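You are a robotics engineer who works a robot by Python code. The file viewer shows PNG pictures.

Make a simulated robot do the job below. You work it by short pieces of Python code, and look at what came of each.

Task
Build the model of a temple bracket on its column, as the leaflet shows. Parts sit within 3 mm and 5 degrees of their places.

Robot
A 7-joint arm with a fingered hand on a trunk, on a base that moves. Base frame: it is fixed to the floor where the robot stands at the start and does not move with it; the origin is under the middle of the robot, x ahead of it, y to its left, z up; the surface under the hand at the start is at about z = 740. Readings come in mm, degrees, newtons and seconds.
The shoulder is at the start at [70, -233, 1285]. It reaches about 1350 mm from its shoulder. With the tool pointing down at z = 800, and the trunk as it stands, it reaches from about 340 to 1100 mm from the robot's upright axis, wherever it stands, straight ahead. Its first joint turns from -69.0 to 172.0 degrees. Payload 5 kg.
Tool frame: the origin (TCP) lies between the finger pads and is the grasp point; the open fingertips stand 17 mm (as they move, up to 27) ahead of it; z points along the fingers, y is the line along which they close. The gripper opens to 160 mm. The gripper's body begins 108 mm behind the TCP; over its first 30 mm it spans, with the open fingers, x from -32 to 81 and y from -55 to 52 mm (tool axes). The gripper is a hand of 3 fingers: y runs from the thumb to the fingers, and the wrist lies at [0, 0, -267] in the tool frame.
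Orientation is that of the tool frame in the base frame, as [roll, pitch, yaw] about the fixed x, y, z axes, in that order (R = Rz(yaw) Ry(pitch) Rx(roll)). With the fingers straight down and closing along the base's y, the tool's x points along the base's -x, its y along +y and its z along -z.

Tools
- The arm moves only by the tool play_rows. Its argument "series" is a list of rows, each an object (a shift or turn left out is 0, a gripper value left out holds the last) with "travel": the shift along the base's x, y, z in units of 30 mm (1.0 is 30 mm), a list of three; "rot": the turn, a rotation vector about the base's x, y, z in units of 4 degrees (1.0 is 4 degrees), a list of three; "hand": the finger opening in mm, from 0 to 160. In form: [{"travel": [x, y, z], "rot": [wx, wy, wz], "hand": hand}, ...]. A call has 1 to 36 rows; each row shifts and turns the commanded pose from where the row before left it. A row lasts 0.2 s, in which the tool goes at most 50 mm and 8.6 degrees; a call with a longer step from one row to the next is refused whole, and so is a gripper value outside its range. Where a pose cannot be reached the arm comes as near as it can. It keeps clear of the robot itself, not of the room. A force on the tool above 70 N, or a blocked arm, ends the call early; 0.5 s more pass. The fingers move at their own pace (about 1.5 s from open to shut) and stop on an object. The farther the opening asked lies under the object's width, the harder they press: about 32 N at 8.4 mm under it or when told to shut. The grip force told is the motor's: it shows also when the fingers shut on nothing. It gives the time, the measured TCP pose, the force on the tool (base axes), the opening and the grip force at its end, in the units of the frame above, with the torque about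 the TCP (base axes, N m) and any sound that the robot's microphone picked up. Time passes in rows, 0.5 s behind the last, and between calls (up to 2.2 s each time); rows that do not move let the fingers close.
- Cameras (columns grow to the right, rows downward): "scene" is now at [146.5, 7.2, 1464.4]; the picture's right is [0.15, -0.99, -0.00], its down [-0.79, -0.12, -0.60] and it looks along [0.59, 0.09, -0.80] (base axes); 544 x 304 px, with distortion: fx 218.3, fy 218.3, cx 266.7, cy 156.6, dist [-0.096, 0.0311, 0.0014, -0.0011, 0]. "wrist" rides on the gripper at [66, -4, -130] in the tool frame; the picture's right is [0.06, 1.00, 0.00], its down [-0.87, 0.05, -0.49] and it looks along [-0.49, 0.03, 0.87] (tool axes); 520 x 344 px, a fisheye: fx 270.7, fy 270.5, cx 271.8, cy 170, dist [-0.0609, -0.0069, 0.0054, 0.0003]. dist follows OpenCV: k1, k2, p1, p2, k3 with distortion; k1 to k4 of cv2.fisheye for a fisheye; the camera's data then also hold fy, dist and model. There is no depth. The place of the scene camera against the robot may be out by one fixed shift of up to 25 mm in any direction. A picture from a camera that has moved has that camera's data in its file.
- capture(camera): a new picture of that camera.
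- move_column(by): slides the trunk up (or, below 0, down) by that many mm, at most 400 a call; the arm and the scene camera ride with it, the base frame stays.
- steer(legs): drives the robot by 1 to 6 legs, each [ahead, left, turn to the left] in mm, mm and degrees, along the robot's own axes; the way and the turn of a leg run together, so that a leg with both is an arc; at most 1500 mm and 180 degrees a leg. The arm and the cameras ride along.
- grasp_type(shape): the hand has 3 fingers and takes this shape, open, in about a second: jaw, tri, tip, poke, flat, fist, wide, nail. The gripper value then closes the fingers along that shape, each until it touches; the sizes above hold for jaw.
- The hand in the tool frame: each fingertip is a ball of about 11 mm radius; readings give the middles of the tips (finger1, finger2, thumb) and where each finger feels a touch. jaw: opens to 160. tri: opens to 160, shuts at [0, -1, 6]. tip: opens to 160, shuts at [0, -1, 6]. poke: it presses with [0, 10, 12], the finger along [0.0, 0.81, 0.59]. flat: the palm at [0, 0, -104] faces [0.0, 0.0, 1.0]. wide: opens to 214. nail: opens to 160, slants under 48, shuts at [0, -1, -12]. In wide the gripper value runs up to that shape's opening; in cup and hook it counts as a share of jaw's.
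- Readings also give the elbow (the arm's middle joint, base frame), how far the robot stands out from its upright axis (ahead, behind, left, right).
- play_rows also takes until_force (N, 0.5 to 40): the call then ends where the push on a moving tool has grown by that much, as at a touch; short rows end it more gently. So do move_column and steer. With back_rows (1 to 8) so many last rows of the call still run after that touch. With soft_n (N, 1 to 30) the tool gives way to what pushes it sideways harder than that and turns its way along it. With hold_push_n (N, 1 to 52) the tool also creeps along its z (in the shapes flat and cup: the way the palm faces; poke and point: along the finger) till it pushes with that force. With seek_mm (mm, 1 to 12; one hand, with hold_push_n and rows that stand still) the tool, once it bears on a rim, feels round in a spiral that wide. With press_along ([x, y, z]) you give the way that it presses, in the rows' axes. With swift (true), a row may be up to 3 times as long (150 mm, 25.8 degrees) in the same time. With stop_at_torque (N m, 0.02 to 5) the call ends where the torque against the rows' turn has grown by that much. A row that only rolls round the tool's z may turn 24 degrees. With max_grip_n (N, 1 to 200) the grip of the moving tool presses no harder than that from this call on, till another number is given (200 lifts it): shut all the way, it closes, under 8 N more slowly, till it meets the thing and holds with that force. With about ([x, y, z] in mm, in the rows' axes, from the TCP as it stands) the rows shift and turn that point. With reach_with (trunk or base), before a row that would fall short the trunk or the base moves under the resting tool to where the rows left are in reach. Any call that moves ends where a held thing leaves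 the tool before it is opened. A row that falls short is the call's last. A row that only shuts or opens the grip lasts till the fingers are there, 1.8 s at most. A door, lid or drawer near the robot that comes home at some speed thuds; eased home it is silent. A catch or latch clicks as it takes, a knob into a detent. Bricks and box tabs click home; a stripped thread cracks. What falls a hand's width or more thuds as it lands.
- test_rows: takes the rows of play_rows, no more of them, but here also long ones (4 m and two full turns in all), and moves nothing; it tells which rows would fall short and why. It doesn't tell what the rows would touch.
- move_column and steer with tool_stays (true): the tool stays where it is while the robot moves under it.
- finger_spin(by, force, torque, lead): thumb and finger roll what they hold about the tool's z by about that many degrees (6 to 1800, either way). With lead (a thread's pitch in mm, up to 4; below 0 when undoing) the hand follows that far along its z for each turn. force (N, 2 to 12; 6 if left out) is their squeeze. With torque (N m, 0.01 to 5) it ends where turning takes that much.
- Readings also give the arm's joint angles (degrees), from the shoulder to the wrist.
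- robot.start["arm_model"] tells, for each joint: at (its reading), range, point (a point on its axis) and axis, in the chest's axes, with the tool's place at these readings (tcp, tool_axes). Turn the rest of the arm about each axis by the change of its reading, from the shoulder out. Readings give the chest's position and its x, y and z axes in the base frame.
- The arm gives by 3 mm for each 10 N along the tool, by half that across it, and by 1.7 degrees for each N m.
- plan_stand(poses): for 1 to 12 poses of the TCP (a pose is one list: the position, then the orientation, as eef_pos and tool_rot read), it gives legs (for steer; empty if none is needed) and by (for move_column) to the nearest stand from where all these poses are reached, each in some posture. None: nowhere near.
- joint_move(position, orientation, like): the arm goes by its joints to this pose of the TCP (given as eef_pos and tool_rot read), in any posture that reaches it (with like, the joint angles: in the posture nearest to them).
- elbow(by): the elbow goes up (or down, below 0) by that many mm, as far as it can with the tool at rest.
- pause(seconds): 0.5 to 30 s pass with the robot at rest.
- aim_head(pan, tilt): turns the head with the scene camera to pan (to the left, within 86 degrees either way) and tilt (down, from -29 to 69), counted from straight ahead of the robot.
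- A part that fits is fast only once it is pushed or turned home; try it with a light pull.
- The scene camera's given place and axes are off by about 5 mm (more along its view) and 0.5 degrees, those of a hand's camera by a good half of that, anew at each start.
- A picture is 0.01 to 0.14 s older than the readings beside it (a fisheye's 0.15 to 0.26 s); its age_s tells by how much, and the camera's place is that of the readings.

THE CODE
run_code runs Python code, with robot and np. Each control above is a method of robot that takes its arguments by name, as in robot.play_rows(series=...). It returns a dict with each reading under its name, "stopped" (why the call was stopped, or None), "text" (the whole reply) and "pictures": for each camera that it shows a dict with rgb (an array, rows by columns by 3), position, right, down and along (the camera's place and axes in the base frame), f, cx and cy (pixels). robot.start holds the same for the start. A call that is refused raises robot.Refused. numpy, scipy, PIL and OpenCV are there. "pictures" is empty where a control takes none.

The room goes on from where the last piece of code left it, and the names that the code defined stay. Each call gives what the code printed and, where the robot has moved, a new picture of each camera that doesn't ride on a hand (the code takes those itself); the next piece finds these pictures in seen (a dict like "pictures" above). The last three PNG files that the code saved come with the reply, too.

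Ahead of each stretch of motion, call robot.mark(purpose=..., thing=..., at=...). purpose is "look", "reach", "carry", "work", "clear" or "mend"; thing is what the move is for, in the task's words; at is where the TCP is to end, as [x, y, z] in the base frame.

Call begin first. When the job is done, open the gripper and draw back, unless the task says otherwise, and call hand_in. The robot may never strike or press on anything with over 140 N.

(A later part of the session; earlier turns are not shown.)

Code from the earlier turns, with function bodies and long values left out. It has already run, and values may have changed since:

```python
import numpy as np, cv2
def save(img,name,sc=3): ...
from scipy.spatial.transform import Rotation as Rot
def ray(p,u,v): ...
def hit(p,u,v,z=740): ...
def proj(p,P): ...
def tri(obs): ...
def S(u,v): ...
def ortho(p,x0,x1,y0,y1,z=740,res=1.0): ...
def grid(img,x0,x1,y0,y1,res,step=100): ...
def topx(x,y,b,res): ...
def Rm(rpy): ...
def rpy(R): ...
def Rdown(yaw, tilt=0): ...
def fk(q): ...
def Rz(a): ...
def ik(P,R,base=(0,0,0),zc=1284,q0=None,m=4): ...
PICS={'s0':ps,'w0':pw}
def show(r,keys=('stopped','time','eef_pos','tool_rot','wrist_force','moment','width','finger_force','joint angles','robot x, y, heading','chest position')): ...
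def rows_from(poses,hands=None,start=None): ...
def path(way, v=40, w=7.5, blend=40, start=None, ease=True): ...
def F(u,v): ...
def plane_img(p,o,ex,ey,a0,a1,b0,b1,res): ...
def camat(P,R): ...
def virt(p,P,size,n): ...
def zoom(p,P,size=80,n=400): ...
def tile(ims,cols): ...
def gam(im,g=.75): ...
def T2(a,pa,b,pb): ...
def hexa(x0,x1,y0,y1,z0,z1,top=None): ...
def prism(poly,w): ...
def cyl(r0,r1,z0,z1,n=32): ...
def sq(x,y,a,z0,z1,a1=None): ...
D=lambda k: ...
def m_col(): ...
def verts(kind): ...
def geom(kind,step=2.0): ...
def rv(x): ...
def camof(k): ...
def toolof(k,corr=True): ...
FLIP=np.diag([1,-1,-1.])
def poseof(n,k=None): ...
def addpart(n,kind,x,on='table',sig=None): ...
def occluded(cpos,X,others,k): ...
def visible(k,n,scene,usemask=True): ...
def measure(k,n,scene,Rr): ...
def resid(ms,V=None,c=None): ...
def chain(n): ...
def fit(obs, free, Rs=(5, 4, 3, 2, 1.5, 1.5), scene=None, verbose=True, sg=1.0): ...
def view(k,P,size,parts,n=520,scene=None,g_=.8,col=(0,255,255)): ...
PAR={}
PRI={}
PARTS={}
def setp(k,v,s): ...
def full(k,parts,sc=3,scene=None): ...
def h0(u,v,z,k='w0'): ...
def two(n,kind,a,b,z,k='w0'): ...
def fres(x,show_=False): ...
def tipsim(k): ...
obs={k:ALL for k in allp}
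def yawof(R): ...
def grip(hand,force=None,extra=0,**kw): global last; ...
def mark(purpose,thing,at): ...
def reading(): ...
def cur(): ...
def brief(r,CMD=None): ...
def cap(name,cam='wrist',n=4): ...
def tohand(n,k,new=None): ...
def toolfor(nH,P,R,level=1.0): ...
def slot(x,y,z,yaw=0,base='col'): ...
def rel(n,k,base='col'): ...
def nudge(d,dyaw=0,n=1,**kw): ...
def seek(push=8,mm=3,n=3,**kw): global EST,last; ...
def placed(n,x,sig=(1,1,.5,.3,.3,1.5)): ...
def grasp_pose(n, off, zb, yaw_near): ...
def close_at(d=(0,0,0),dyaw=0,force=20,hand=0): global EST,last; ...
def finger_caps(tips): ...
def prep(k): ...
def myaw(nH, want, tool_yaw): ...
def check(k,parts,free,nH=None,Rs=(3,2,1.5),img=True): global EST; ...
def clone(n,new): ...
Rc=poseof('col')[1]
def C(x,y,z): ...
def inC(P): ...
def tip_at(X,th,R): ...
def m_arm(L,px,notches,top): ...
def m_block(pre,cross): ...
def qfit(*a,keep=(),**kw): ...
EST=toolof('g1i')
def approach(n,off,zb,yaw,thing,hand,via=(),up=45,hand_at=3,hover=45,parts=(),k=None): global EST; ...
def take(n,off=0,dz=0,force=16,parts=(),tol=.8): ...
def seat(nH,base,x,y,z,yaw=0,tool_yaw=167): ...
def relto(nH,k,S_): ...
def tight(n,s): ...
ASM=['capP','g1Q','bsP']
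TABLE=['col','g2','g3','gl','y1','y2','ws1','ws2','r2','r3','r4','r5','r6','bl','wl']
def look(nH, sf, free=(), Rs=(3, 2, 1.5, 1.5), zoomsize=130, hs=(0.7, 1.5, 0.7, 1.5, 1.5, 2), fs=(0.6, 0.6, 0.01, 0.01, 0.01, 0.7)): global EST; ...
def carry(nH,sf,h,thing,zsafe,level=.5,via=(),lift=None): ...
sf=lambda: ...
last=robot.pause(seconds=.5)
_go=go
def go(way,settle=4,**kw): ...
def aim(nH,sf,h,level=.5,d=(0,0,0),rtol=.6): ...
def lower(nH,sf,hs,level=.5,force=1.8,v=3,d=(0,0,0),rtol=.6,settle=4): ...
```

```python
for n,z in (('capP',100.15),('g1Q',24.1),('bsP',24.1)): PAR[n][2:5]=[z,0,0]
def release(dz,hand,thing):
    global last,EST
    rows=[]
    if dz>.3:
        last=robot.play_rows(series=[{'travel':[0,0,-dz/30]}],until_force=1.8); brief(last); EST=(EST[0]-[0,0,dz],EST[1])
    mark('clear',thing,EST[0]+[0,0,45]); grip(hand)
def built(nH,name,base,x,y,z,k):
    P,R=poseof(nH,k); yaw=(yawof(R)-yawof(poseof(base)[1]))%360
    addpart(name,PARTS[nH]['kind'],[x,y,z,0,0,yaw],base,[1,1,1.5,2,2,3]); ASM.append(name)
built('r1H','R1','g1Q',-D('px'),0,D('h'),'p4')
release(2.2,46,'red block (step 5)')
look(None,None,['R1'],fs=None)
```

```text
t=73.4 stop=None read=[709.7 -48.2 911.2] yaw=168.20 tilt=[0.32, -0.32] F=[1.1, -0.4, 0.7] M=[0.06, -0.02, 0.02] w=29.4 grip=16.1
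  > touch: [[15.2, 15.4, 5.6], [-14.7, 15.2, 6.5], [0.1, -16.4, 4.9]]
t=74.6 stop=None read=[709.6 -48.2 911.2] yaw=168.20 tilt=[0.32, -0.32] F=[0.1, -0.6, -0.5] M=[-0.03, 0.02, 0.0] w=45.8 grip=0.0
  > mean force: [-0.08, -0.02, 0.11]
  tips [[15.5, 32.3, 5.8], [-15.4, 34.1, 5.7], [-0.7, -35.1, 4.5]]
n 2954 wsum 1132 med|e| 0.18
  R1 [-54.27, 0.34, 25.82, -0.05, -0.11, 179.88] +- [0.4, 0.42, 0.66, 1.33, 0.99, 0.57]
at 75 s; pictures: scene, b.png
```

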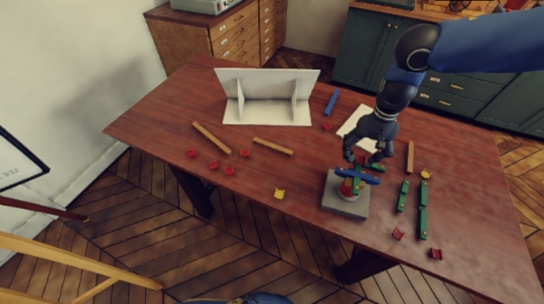

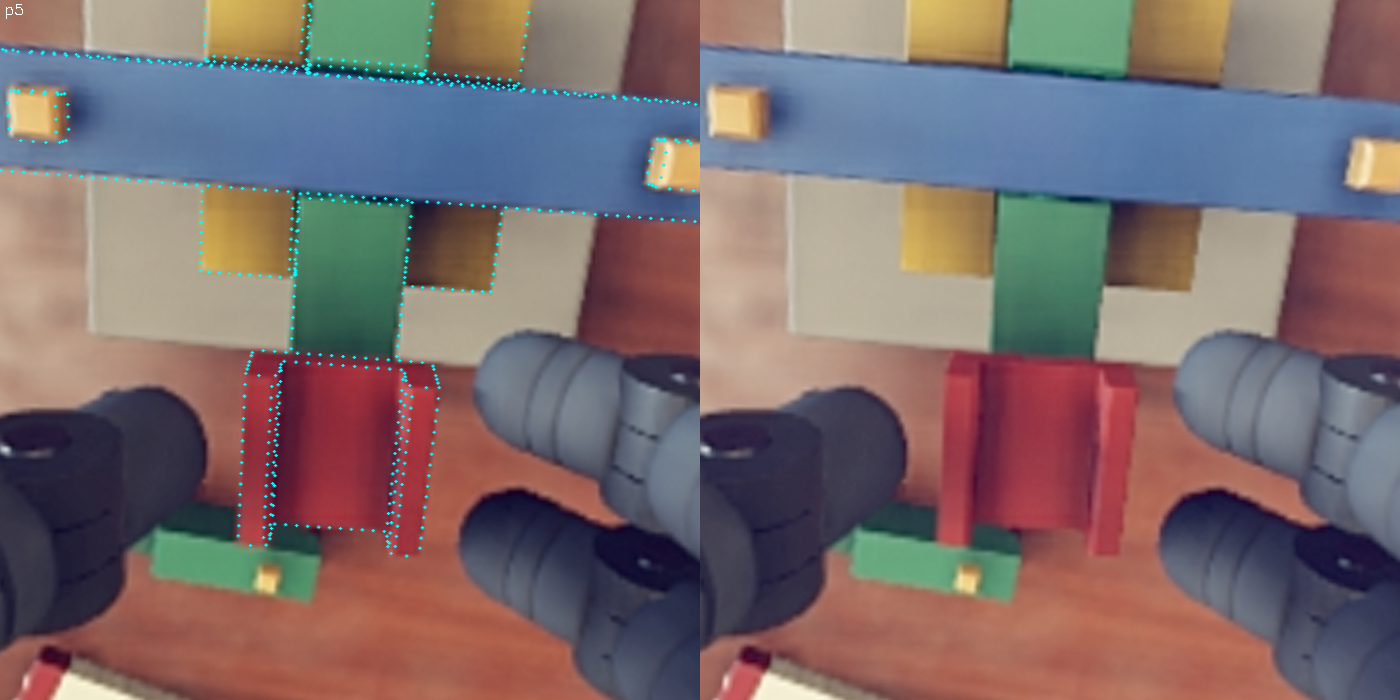

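```python
PAR['R1'][2:5]=[D('h'),0,0]
two('r7','red',(268,18),(238,88),759,'c6'); PAR['r7'][:2]=h0(287,62,753,'c6')[:2]; PRI['r7']=(PAR['r7'].copy(),PRI['r7'][1])
_=fit({k:['r7'] for k in ('c3','c4','c6','g1c','c2','w0')},['r7'],Rs=(5,4,3,2,1.5))
cap('s2','scene'); s2=PICS['s2']
for k in ('s0','s1','s2'): setp('pic_'+k,np.zeros(6),[1.5,1.5,1.5,.1,.1,.1])
print(hit(camof('s2'),398,232.5,752),hit(camof('s2'),436,252,752))
addpart('r8','red',[466,-318,0,0,0,0])
save(tile([view('c6','r7',70,['r7'],400),view('c3','r7',70,['r7'],400),view('c3','r8',90,['r8'],400),view('s2','r7',90,['r7'],400),view('s2','r8',90,['r8'],400),view('s0','r8',90,['r8'],400)],3),'b.png',1)
```

```text
r7 [ 514.59 -212.84    0.      0.      0.    -42.84] 27.64251123816827
n 702 wsum 320 med|e| 0.19
  r7 [522.96, -203.62, 0.0, 0.0, 0.0, -41.42] +- [0.16, 0.16, 0.01, 0.01, 0.01, 0.63]
[ 524.18 -201.19  752.  ] [ 468.49 -313.84  752.  ]
at 75 s; pictures: b.png
```

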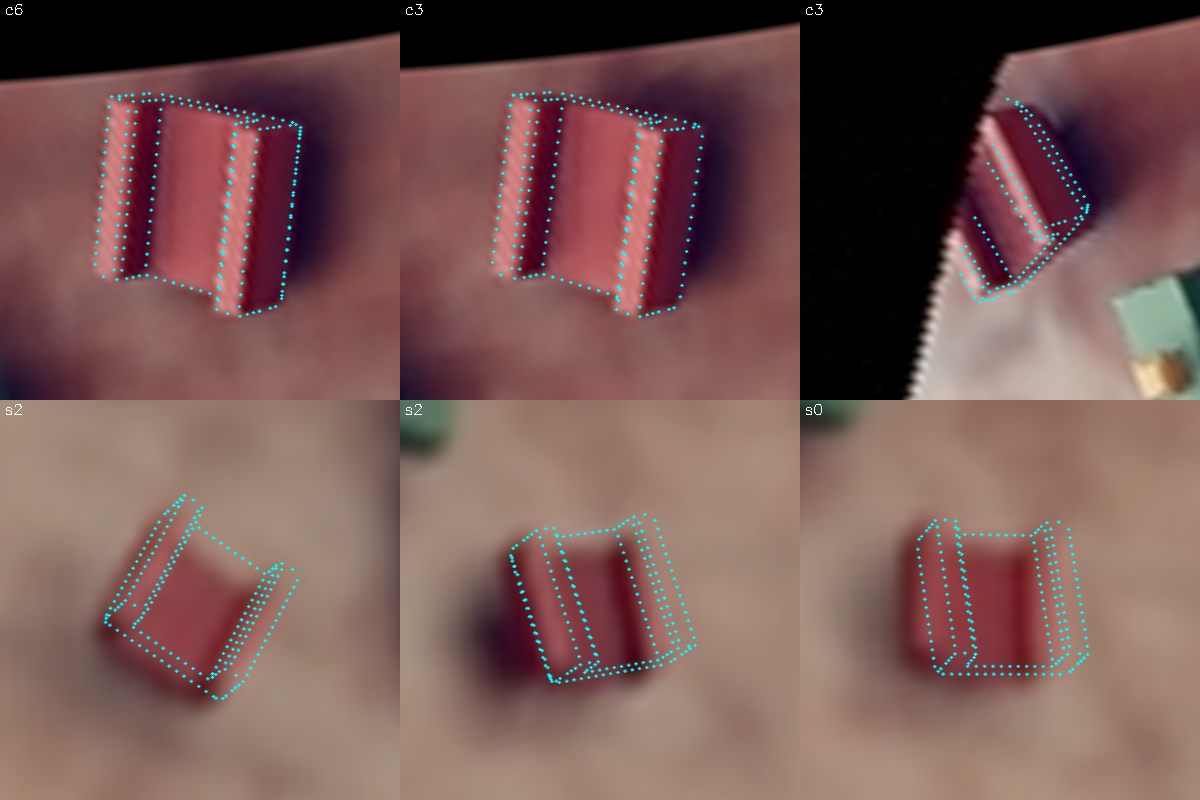

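```python
_=fit({k:['r8'] for k in ('c3','c4')},['r8'],Rs=(3,2,1.5))
TABLE+=['r8']
approach('r7',0,15.7,165,'red block (step 5)',44,via=[((600,-150,950),Rdown(152)),((530,-200,880),Rdown(140))],parts=['col','g2','gl','r8','g3','ws2','y2'])
```

```text
n 261 wsum 29 med|e| 0.30
  r8 [467.83, -315.79, 0.0, 0.0, 0.0, -8.01] +- [0.69, 0.74, 0.01, 0.01, 0.01, 2.93]
grasp [ 522.96 -203.62  761.91] 138.5764855597132
t=77.9 stop=None read=[ 520.1 -204.   760.6] yaw=138.85 tilt=[-0.01, 0.3] F=[0.5, -0.5, -0.1] M=[0.03, 0.01, 0.01] w=42.9 grip=0.0 err=[-2.8 -0.4 -1.3] [0.3, 0.01, 0.27]
  > mean force: [-0.08, 0.1, -0.4]
n 887 wsum 471 med|e| 0.18
  r7 [523.46, -203.31, 0.0, 0.0, 0.0, -41.58] +- [0.19, 0.17, 0.01, 0.01, 0.01, 0.53]
  pic_r7a [1.28, -1.38, -1.54, -0.04, 0.06, 0.06] +- [0.24, 0.24, 0.23, 0.06, 0.06, 0.05]
in hand [ -0.72  -2.97 -19.51   0.16   0.23 179.55]
at 78 s; pictures: scene, a.png
```

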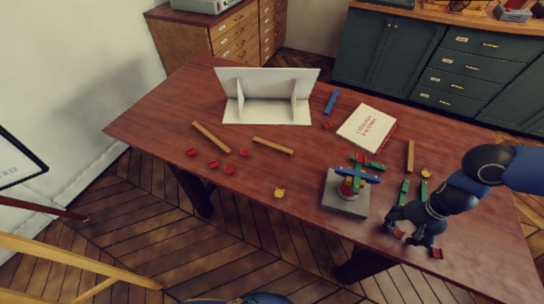

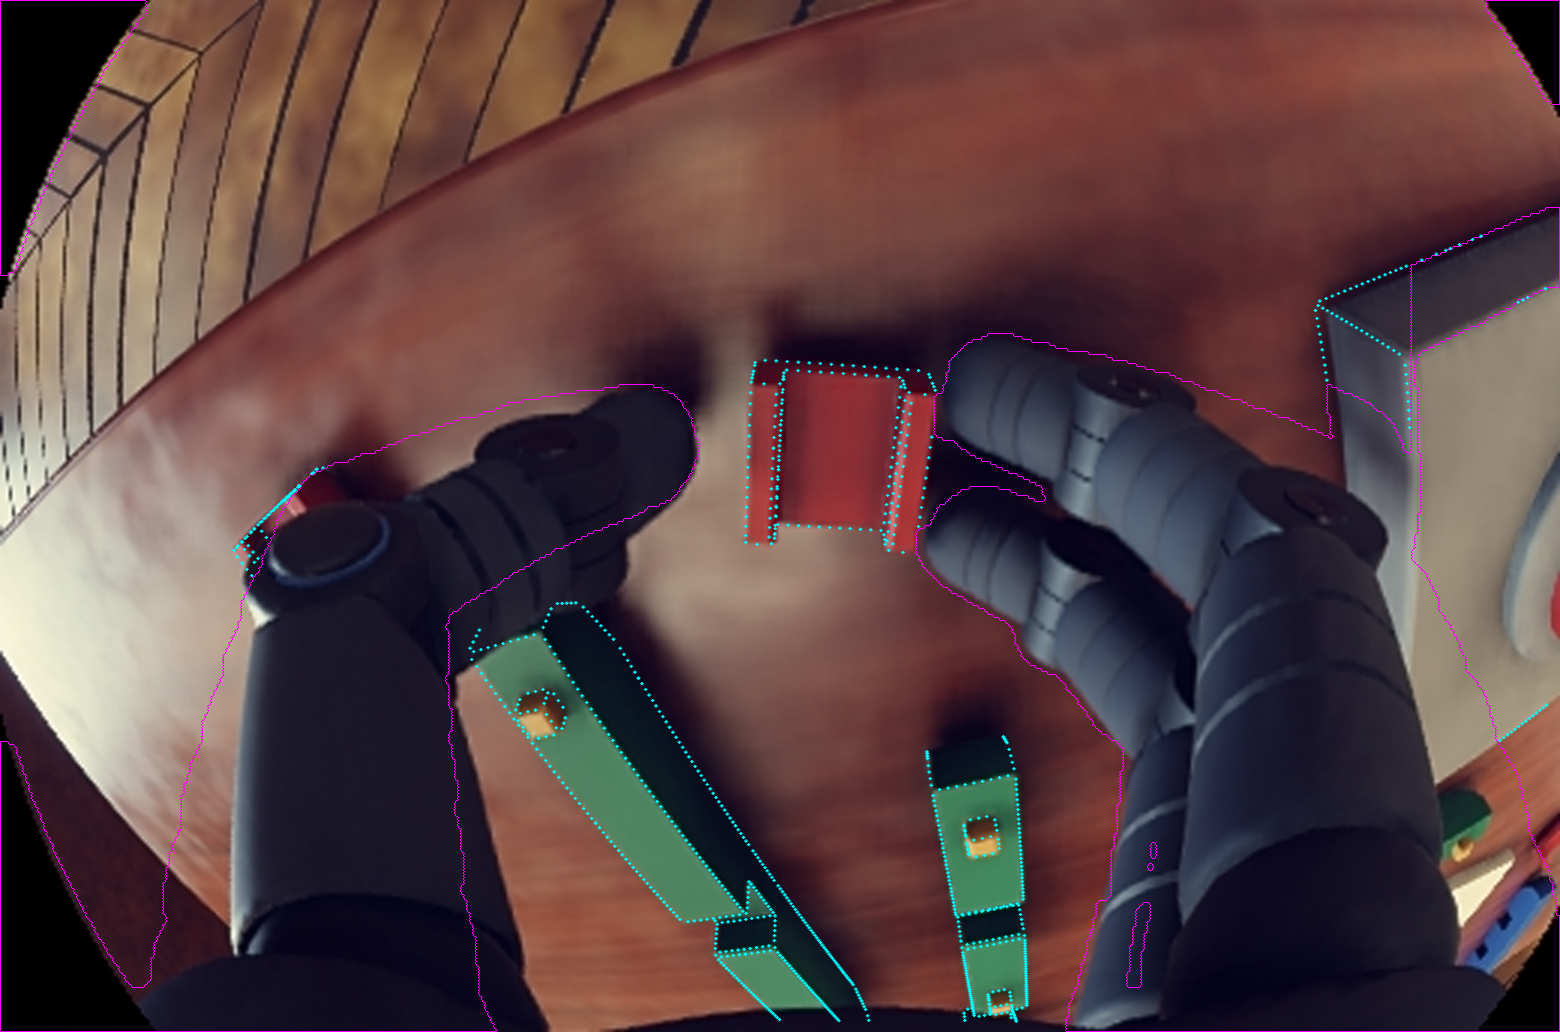

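```python
take('r7',dz=1.3,parts=['col','g2','gl'])
sf=lambda: seat('r7H','g1Q',D('px'),0,D('h'))
carry('r7H',sf,11,'red block (step 5)',945)
look('r7H',sf,['g1Q','capP','bsP','R1'])
```

```text
t=79.3 stop=None read=[ 524.6 -202.2  763.2] yaw=138.93 tilt=[-0.08, 0.3] F=[0.0, 0.5, 0.5] M=[-0.03, 0.02, 0.01] w=27.9 grip=16.1
  > touch: [[15.2, 17.6, 6.1], [-15.4, 17.1, 6.8], [-0.2, -14.9, 4.5]]
  tips [[14.7, 24.9, 5.5], [-15.2, 26.0, 6.3], [-0.8, -24.2, 4.9]]
n 804 wsum 415 med|e| 0.15
  r7H [-0.11, -0.22, -20.97, 0.17, -0.69, 181.08] +- [0.37, 0.46, 0.56, 1.46, 0.91, 0.67]
  pic_r7b [0.01, -0.76, -1.43, 0.03, -0.04, -0.06] +- [0.21, 0.26, 0.24, 0.06, 0.06, 0.05]
hover [603.76 -26.3  922.54] 166.49351213887894
t=82.8 stop=None read=[605.8 -26.  922.7] yaw=166.12 tilt=[0.53, 0.25] F=[-0.4, -0.6, -0.2] M=[0.03, -0.05, -0.01] w=27.9 grip=15.5 err=[2.1 0.3 0.2] [0.26, -0.18, -0.37]
  > mean force: [-0.21, 0.01, -0.13]
  > touch: [[14.8, 16.1, 5.8], [-14.8, 17.3, 6.7], [-0.5, -15.3, 4.8]]
n 2881 wsum 1015 med|e| 0.18
  r7H [-0.33, -0.44, -20.97, 0.42, -0.54, 180.73] +- [0.33, 0.38, 0.54, 1.22, 0.95, 0.6]
  g1Q [-0.82, 0.35, 24.1, 0.0, 0.0, 179.63] +- [0.3, 0.23, 0.01, 0.01, 0.01, 0.34]
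  capP [0.3, 0.16, 100.15, 0.0, 0.0, 0.06] +- [0.27, 0.26, 0.01, 0.01, 0.01, 0.32]
  bsP [-0.37, 0.51, 24.1, 0.0, 0.0, 90.11] +- [0.25, 0.45, 0.01, 0.01, 0.01, 0.38]
  R1 [-54.58, 0.03, 25.71, 0.0, 0.0, 179.96] +- [0.32, 0.26, 0.01, 0.01, 0.01, 0.55]
p6 held vs seat [ 2.37  1.63 11.85 -0.08  0.07 -0.05]
at 83 s; pictures: scene, b.png
```

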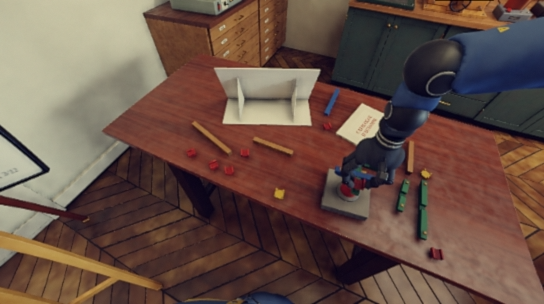

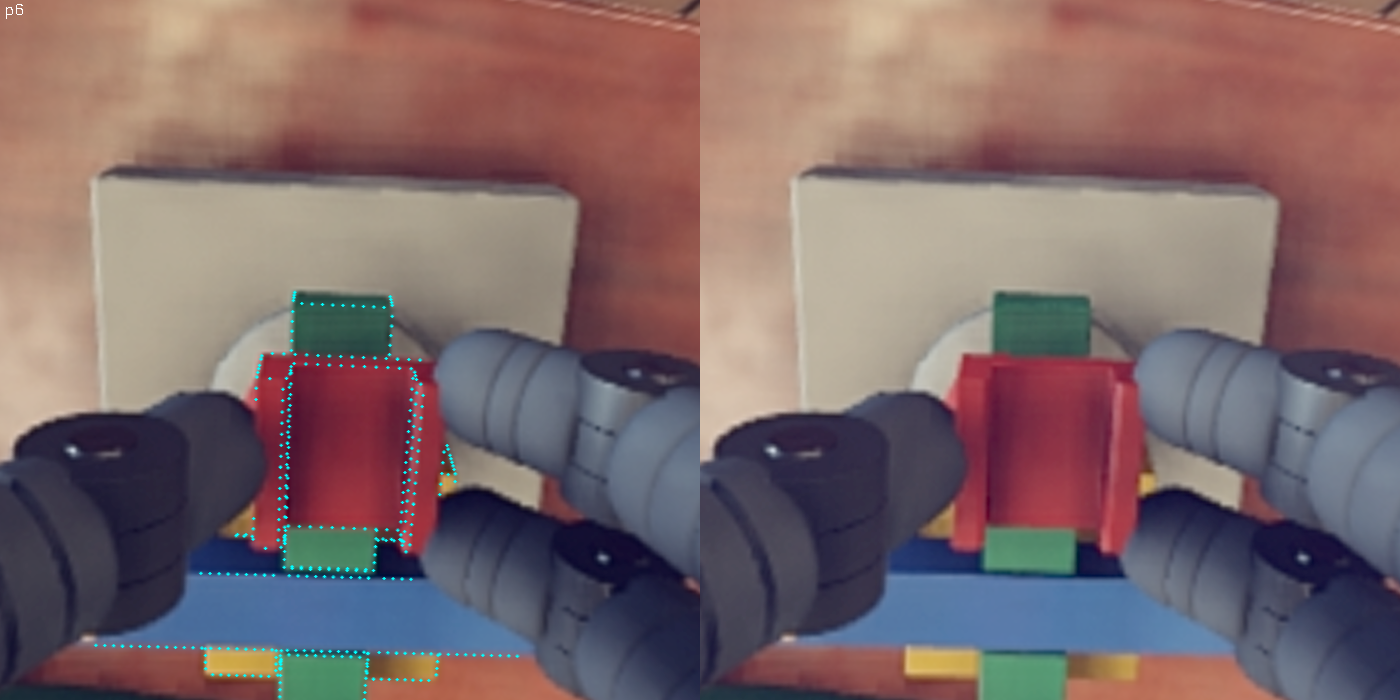

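```python
lower('r7H',sf,[8.2])
look('r7H',sf,['g1Q','capP','bsP','R1'],fs=(.3,.3,.01,.01,.01,.4))
```

```text
t=84.2 stop=None read=[604.  -25.5 919.9] yaw=166.11 tilt=[0.53, 0.26] F=[0.2, 0.0, -0.7] M=[0.03, 0.02, 0.01] w=27.9 grip=15.7 err=[1.  0.8 0.1] [0.06, 0.02, -0.06]
  > mean force: [0.16, -0.11, 0.22]
  > touch: [[15.4, 16.6, 6.3], [-15.4, 16.4, 5.8], [0.0, -14.3, 5.1]]
n 2890 wsum 1026 med|e| 0.20
  r7H [-0.37, -0.43, -20.98, 0.66, -0.4, 180.72] +- [0.33, 0.38, 0.54, 1.22, 0.93, 0.57]
  g1Q [-0.78, 0.31, 24.1, 0.0, 0.0, 179.67] +- [0.21, 0.18, 0.01, 0.01, 0.01, 0.25]
  capP [0.32, 0.06, 100.15, 0.0, 0.0, 0.11] +- [0.2, 0.2, 0.01, 0.01, 0.01, 0.23]
  bsP [-0.42, 0.48, 24.1, 0.0, 0.0, 90.12] +- [0.19, 0.28, 0.01, 0.01, 0.01, 0.27]
  R1 [-54.5, -0.07, 25.71, 0.0, 0.0, 180.04] +- [0.23, 0.21, 0.01, 0.01, 0.01, 0.36]
p7 held vs seat [ 0.02  1.29  9.14 -0.32 -0.01 -0.16]
at 84 s; pictures: scene, b.png
```

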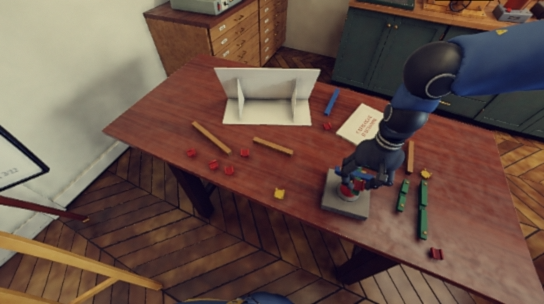

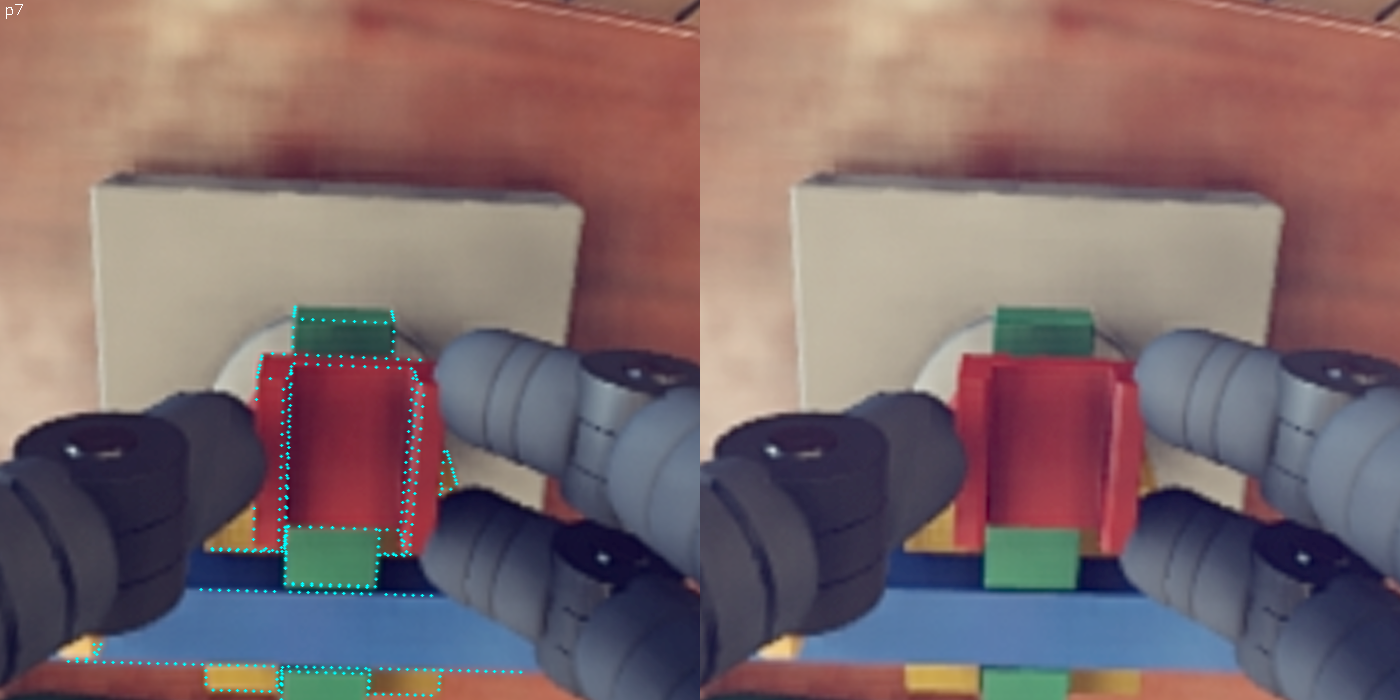

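```python
lower('r7H',sf,[8.2,3.8],v=1.8,d=(.2,0,0))
look('r7H',sf,['g1Q','capP','bsP','R1'],fs=(.4,.4,.5,1,1,.5))
```

```text
t=86.0 stop=None read=[603.4 -26.9 915.8] yaw=166.14 tilt=[0.52, 0.25] F=[0.6, 0.0, -0.5] M=[0.01, 0.04, 0.0] w=27.9 grip=15.8 err=[ 0.2 -0.4  0.5] [0.03, 0.04, -0.02]
  > mean force: [0.06, 0.23, -0.15]
  > touch: [[15.5, 16.9, 5.5], [-14.8, 17.5, 5.8], [0.5, -15.0, 5.0]]
n 2863 wsum 1031 med|e| 0.18
  r7H [-0.38, -0.35, -21.01, 0.87, -0.3, 180.62] +- [0.32, 0.37, 0.53, 1.18, 0.93, 0.56]
  g1Q [-0.77, 0.23, 23.99, -0.13, 0.02, 179.71] +- [0.33, 0.31, 0.39, 0.71, 0.62, 0.32]
  capP [0.37, 0.01, 100.05, -0.12, 0.34, 0.17] +- [0.32, 0.29, 0.36, 0.51, 0.5, 0.3]
  bsP [-0.53, 0.52, 23.91, 0.19, 0.1, 90.03] +- [0.34, 0.33, 0.39, 0.65, 0.69, 0.44]
  R1 [-54.56, -0.16, 25.77, 0.3, 0.15, 180.12] +- [0.36, 0.28, 0.41, 0.79, 0.63, 0.42]
p8 held vs seat [-0.48  0.5   3.9  -0.56 -0.05 -0.36]
at 86 s; pictures: scene, b.png
```

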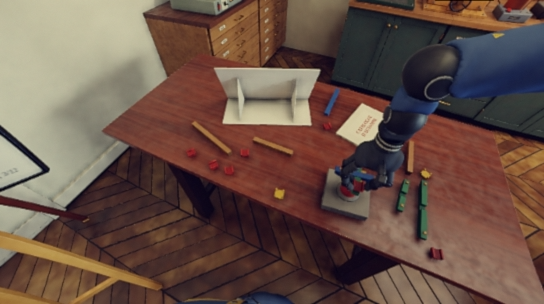

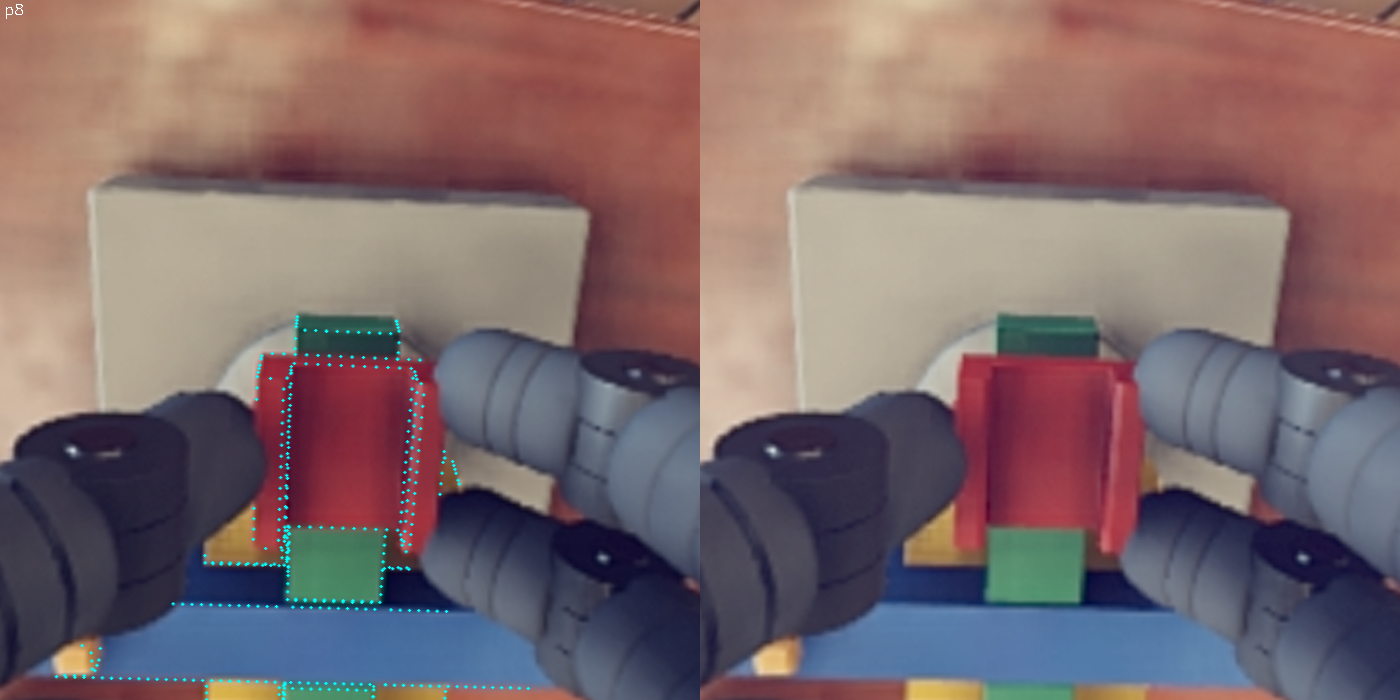

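```python
def flat():
    for n in ASM: PAR[n][2:5]=[ZS[n],0,0]
ZS={'capP':100.15,'g1Q':24.1,'bsP':24.1,'R1':D('h')}
flat(); built('r7H','R2','g1Q',D('px'),0,D('h'),'p8'); ZS['R2']=D('h')
release(3.2,46,'red block (step 5)')
look(None,None,['R2'],fs=None); flat()
```

```text
t=86.7 stop=None read=[602.8 -27.1 912.2] yaw=166.16 tilt=[0.44, 0.25] F=[-0.1, 0.9, 0.0] M=[-0.05, 0.0, 0.03] w=27.9 grip=16.0
  > touch: [[15.1, 16.7, 6.1], [-15.2, 17.6, 5.6], [-0.2, -14.8, 4.6]]
t=87.8 stop=None read=[602.9 -27.2 912.3] yaw=166.16 tilt=[0.57, 0.27] F=[0.6, -0.4, 0.7] M=[0.02, -0.02, -0.02] w=45.3 grip=0.0
  > mean force: [0.16, -0.29, 0.02]
  tips [[15.6, 32.6, 6.3], [-15.1, 33.4, 6.1], [0.2, -33.6, 5.9]]
n 2828 wsum 1065 med|e| 0.20
  R2 [53.99, -0.16, 25.53, 0.0, -0.08, 179.84] +- [0.41, 0.41, 0.68, 1.31, 1.0, 0.56]
at 88 s; pictures: scene, b.png
```

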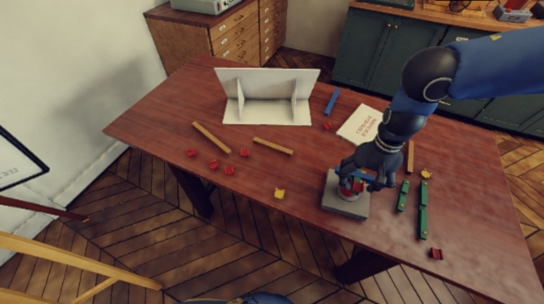

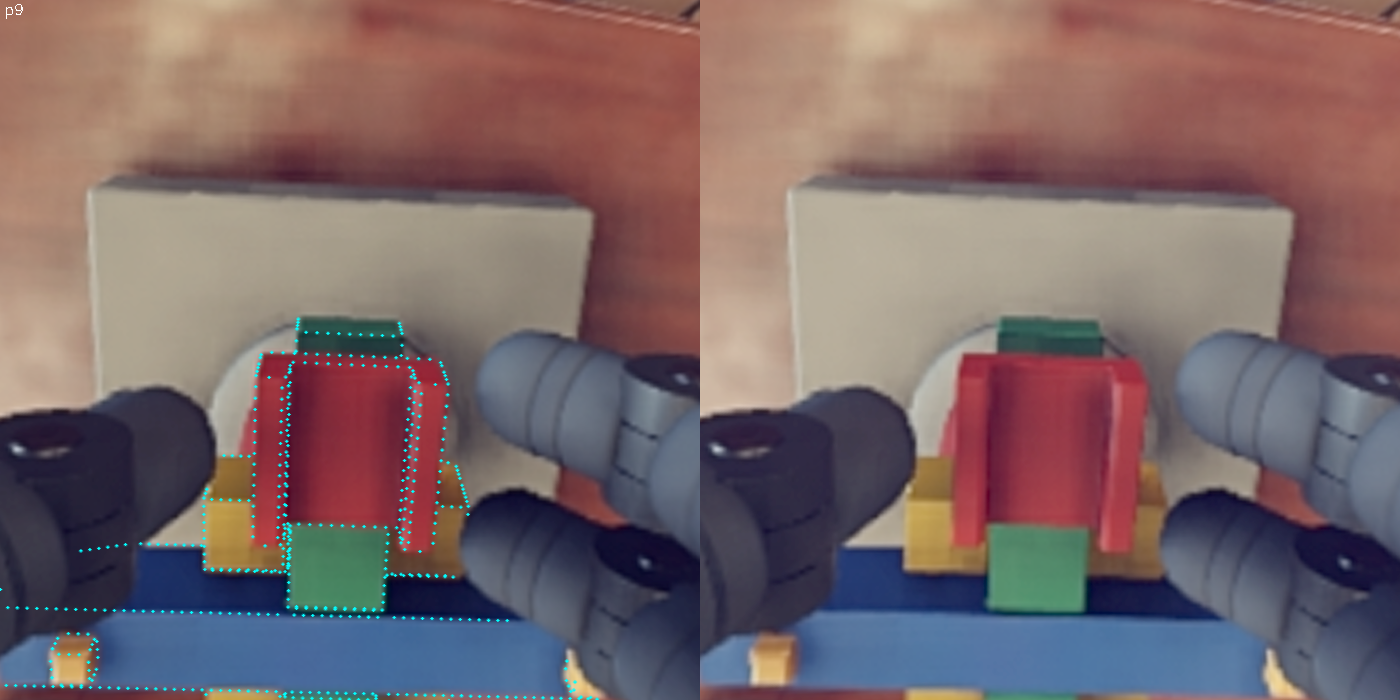

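```python
assert abs(PAR['R2'][0]-54)<1.5
approach('y1',0,15.7,257,'yellow cross block (step 6)',44,via=[((620,120,945),Rdown(220)),((634,200,870),Rdown(258))],parts=['ws1','r2','r3','r4','r5','wl'])
```

```text
grasp [635.26 205.56 761.91] 261.78621042089264
t=92.3 stop=None read=[636.1 205.  760.8] yaw=261.87 tilt=[-0.0, 0.23] F=[-0.2, -0.5, 0.0] M=[-0.03, 0.0, -0.02] w=43.8 grip=0.1 err=[ 0.8 -0.6 -1.1] [0.23, 0.0, 0.09]
  > mean force: [0.0, -0.25, -0.17]
n 652 wsum 353 med|e| 0.13
  y1 [635.5, 205.31, 0.0, 0.0, 0.0, -8.23] +- [0.33, 0.3, 0.01, 0.01, 0.01, 0.42]
  pic_y1a [-2.06, -2.23, 1.15, -0.05, 0.08, 0.04] +- [0.43, 0.33, 0.31, 0.06, 0.07, 0.07]
in hand [ -2.38   0.66 -20.58   0.04  -0.19  89.89]
at 92 s; pictures: scene, a.png
```

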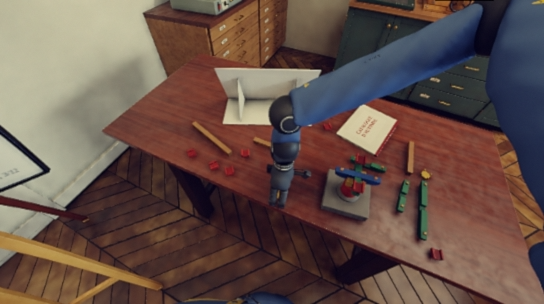

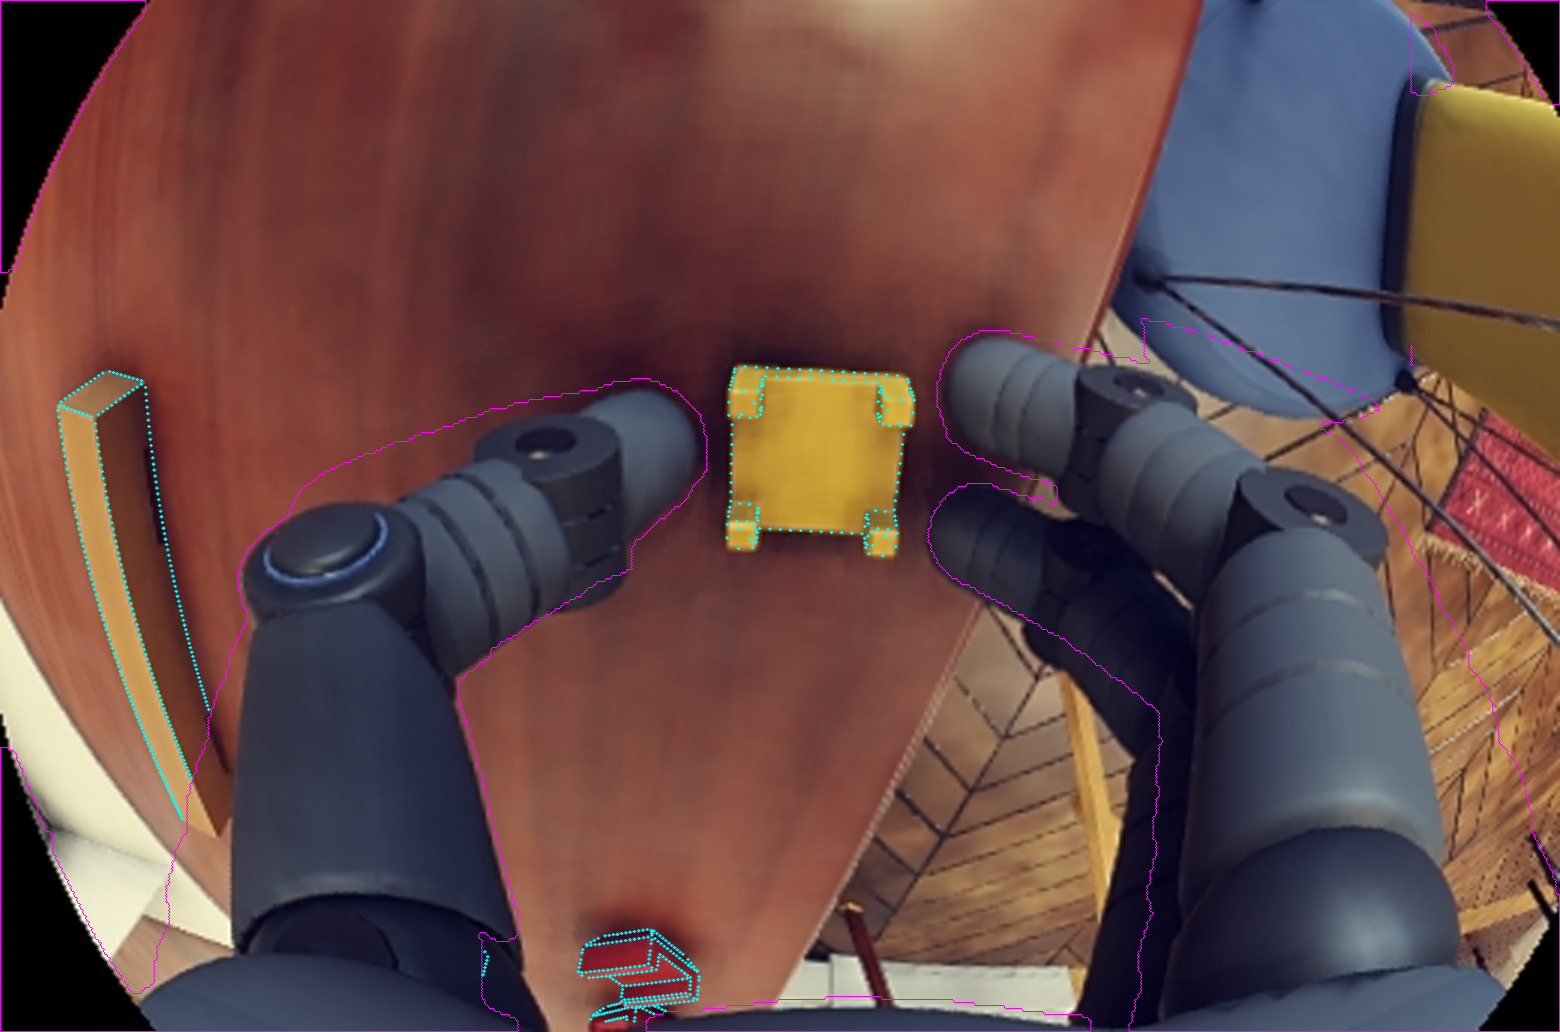

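```python
take('y1',dz=-1.4,force=12,parts=['ws1','r2','r3','wl'])
```

```text
t=93.8 stop=None read=[637.  206.7 760.7] yaw=261.87 tilt=[-0.01, 0.22] F=[1.0, 0.0, 0.5] M=[0.0, 0.01, -0.01] w=27.7 grip=12.2
  > touch: [[15.4, 16.1, 6.0], [-13.1, 16.4, 6.4], [0.4, -16.0, 9.0]]
  tips [[15.7, 24.3, 6.2], [-15.4, 23.6, 6.3], [-0.5, -25.5, 5.3]]
n 618 wsum 338 med|e| 0.10
  y1H [0.89, 0.74, -19.16, -0.27, -0.41, 90.51] +- [0.35, 0.31, 0.54, 1.22, 0.88, 0.61]
  pic_y1b [-1.04, -1.88, -0.25, -0.02, 0.06, 0.06] +- [0.38, 0.32, 0.32, 0.06, 0.07, 0.06]
at 94 s; pictures: scene, b.png
```

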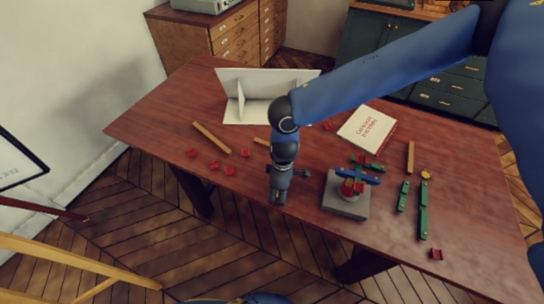

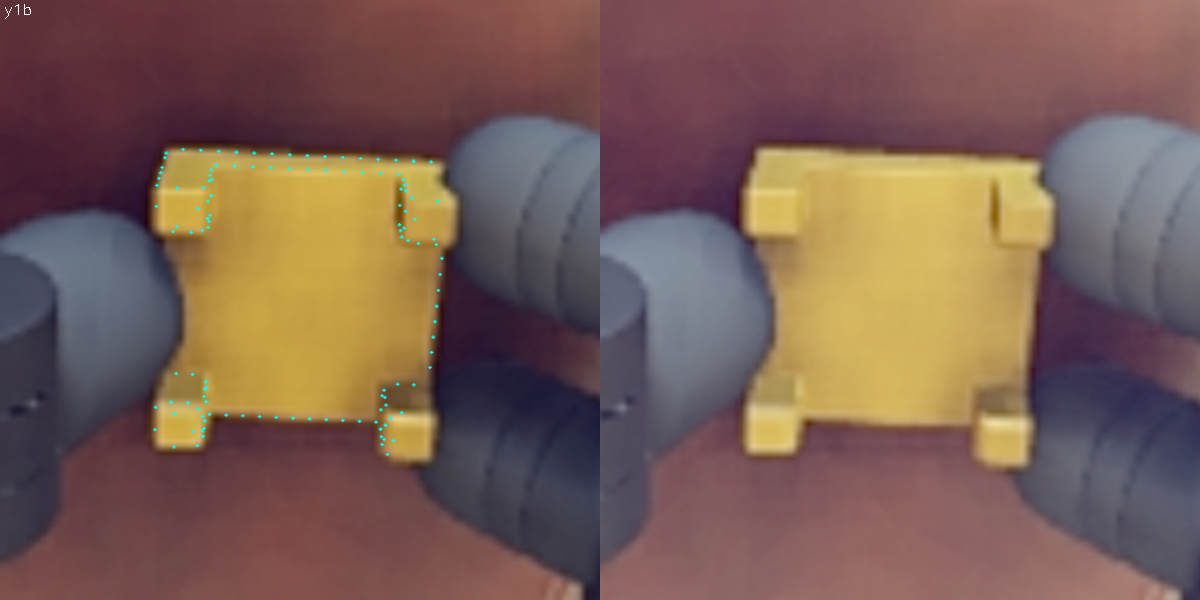

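```python
TABLE.remove('y1')
sf=lambda: seat('y1H','bsP',D('px'),0,D('h'),tool_yaw=257)
carry('y1H',sf,10.5,'yellow cross block (step 6)',945)
look('y1H',sf,['g1Q','capP','bsP','R1','R2'],hs=(1,1.5,1,3,2,2))
```

```text
hover [667.87  15.66 920.23] 256.9594088510156
t=94.8 stop=stopped in row 3: the held thing left the tool; the commanded pose is now the measured one read=[636.6 206.6 785.3] yaw=261.87 tilt=[-0.07, 0.22] F=[0.0, 0.1, -0.7] M=[0.03, 0.05, 0.0] w=7.2 grip=0.0 err=[ -31.3  191.  -134.9] [0.05, 0.23, 4.91]
  > stopped in row 3: the held thing left the tool; the commanded pose is now the measured one
n 730 wsum 313 med|e| 0.11
  y1H [0.62, 1.27, -19.05, -0.31, -0.77, 90.9] +- [0.61, 0.78, 0.96, 2.4, 1.74, 1.64]
  g1Q [-0.77, 0.23, 24.1, 0.0, 0.0, 179.71] +- [0.6, 0.6, 0.01, 0.01, 0.01, 0.7]
  capP [0.37, 0.01, 100.15, 0.0, 0.0, 0.17] +- [0.6, 0.6, 0.01, 0.01, 0.01, 0.7]
  bsP [-0.53, 0.52, 24.1, 0.0, 0.0, 90.03] +- [0.6, 0.6, 0.01, 0.01, 0.01, 0.7]
  R1 [-54.56, -0.16, 25.71, 0.0, 0.0, 180.12] +- [0.6, 0.6, 0.01, 0.01, 0.01, 0.7]
  R2 [53.99, -0.16, 25.71, 0.0, 0.0, 179.84] +- [0.6, 0.6, 0.01, 0.01, 0.01, 0.7]
p10 held vs seat [ -73.4   178.46 -124.19   -0.51    0.48    5.33]
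at 95 s; pictures: scene, b.png
```

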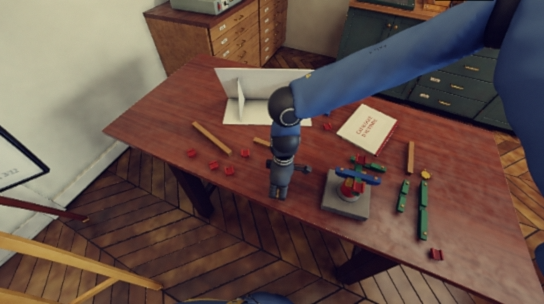

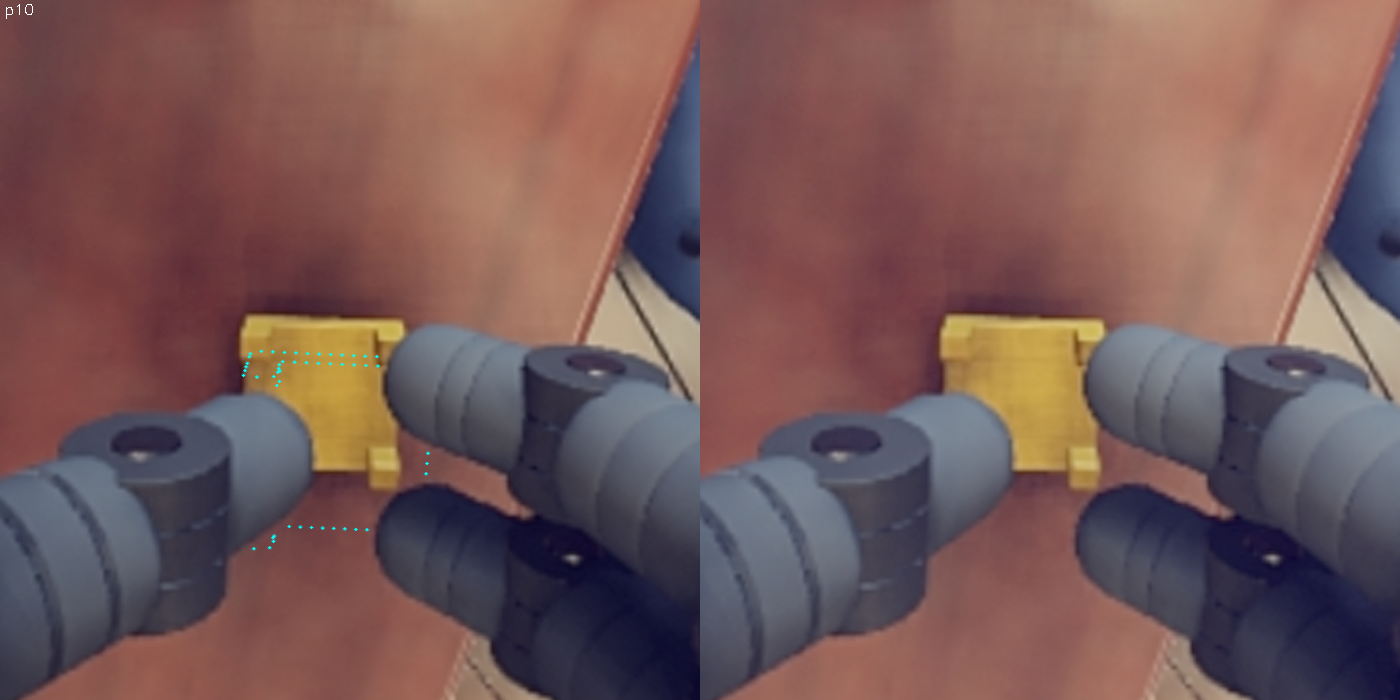

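```python
mark('mend','yellow cross block (step 6)',EST[0]+[0,0,15])
go([(EST[0]+[0,0,15],EST[1])],settle=0)
last=robot.grasp_type(shape='tip'); brief(last); print(last['fingertips'])
cap('y1c'); PRI['y1']=(PAR['y1'].copy(),np.array([20,20,.01,.01,.01,20]))
obs['y1c']=['y1','ws1','r2','r3','r4','r5','wl']; _=fit({'y1c':obs['y1c']},['y1','pic_y1c'],Rs=(6,4,3,2,1.5)); EST=toolof('y1c')
save(full('y1c',obs['y1c']),'a.png',1)
```

```text
t=95.6 stop=None read=[636.5 206.7 800.7] yaw=261.92 tilt=[0.07, 0.21] F=[0.4, 0.8, 0.7] M=[-0.01, 0.02, 0.0] w=0.1 grip=12.0 err=[1.4 1.  0.3] [0.0, -0.14, 0.02]
t=96.6 stop=None read=[636.5 206.7 800.6] yaw=261.92 tilt=[-0.01, 0.21] F=[0.2, 0.3, -0.1] M=[-0.04, 0.04, -0.03] w=159.8 grip=0.1
[[15.1, 85.2, 8.0], [-15.5, 86.4, 7.5], [0.2, -85.7, 7.4]]
n 647 wsum 193 med|e| 0.15
  y1 [633.78, 205.97, 0.0, 0.0, 0.0, -5.24] +- [0.4, 0.34, 0.01, 0.01, 0.01, 1.01]
  pic_y1c [-2.3, -1.75, 0.06, 0.0, 0.02, -0.0] +- [0.4, 0.34, 0.35, 0.06, 0.07, 0.06]
at 97 s; pictures: scene, a.png
```

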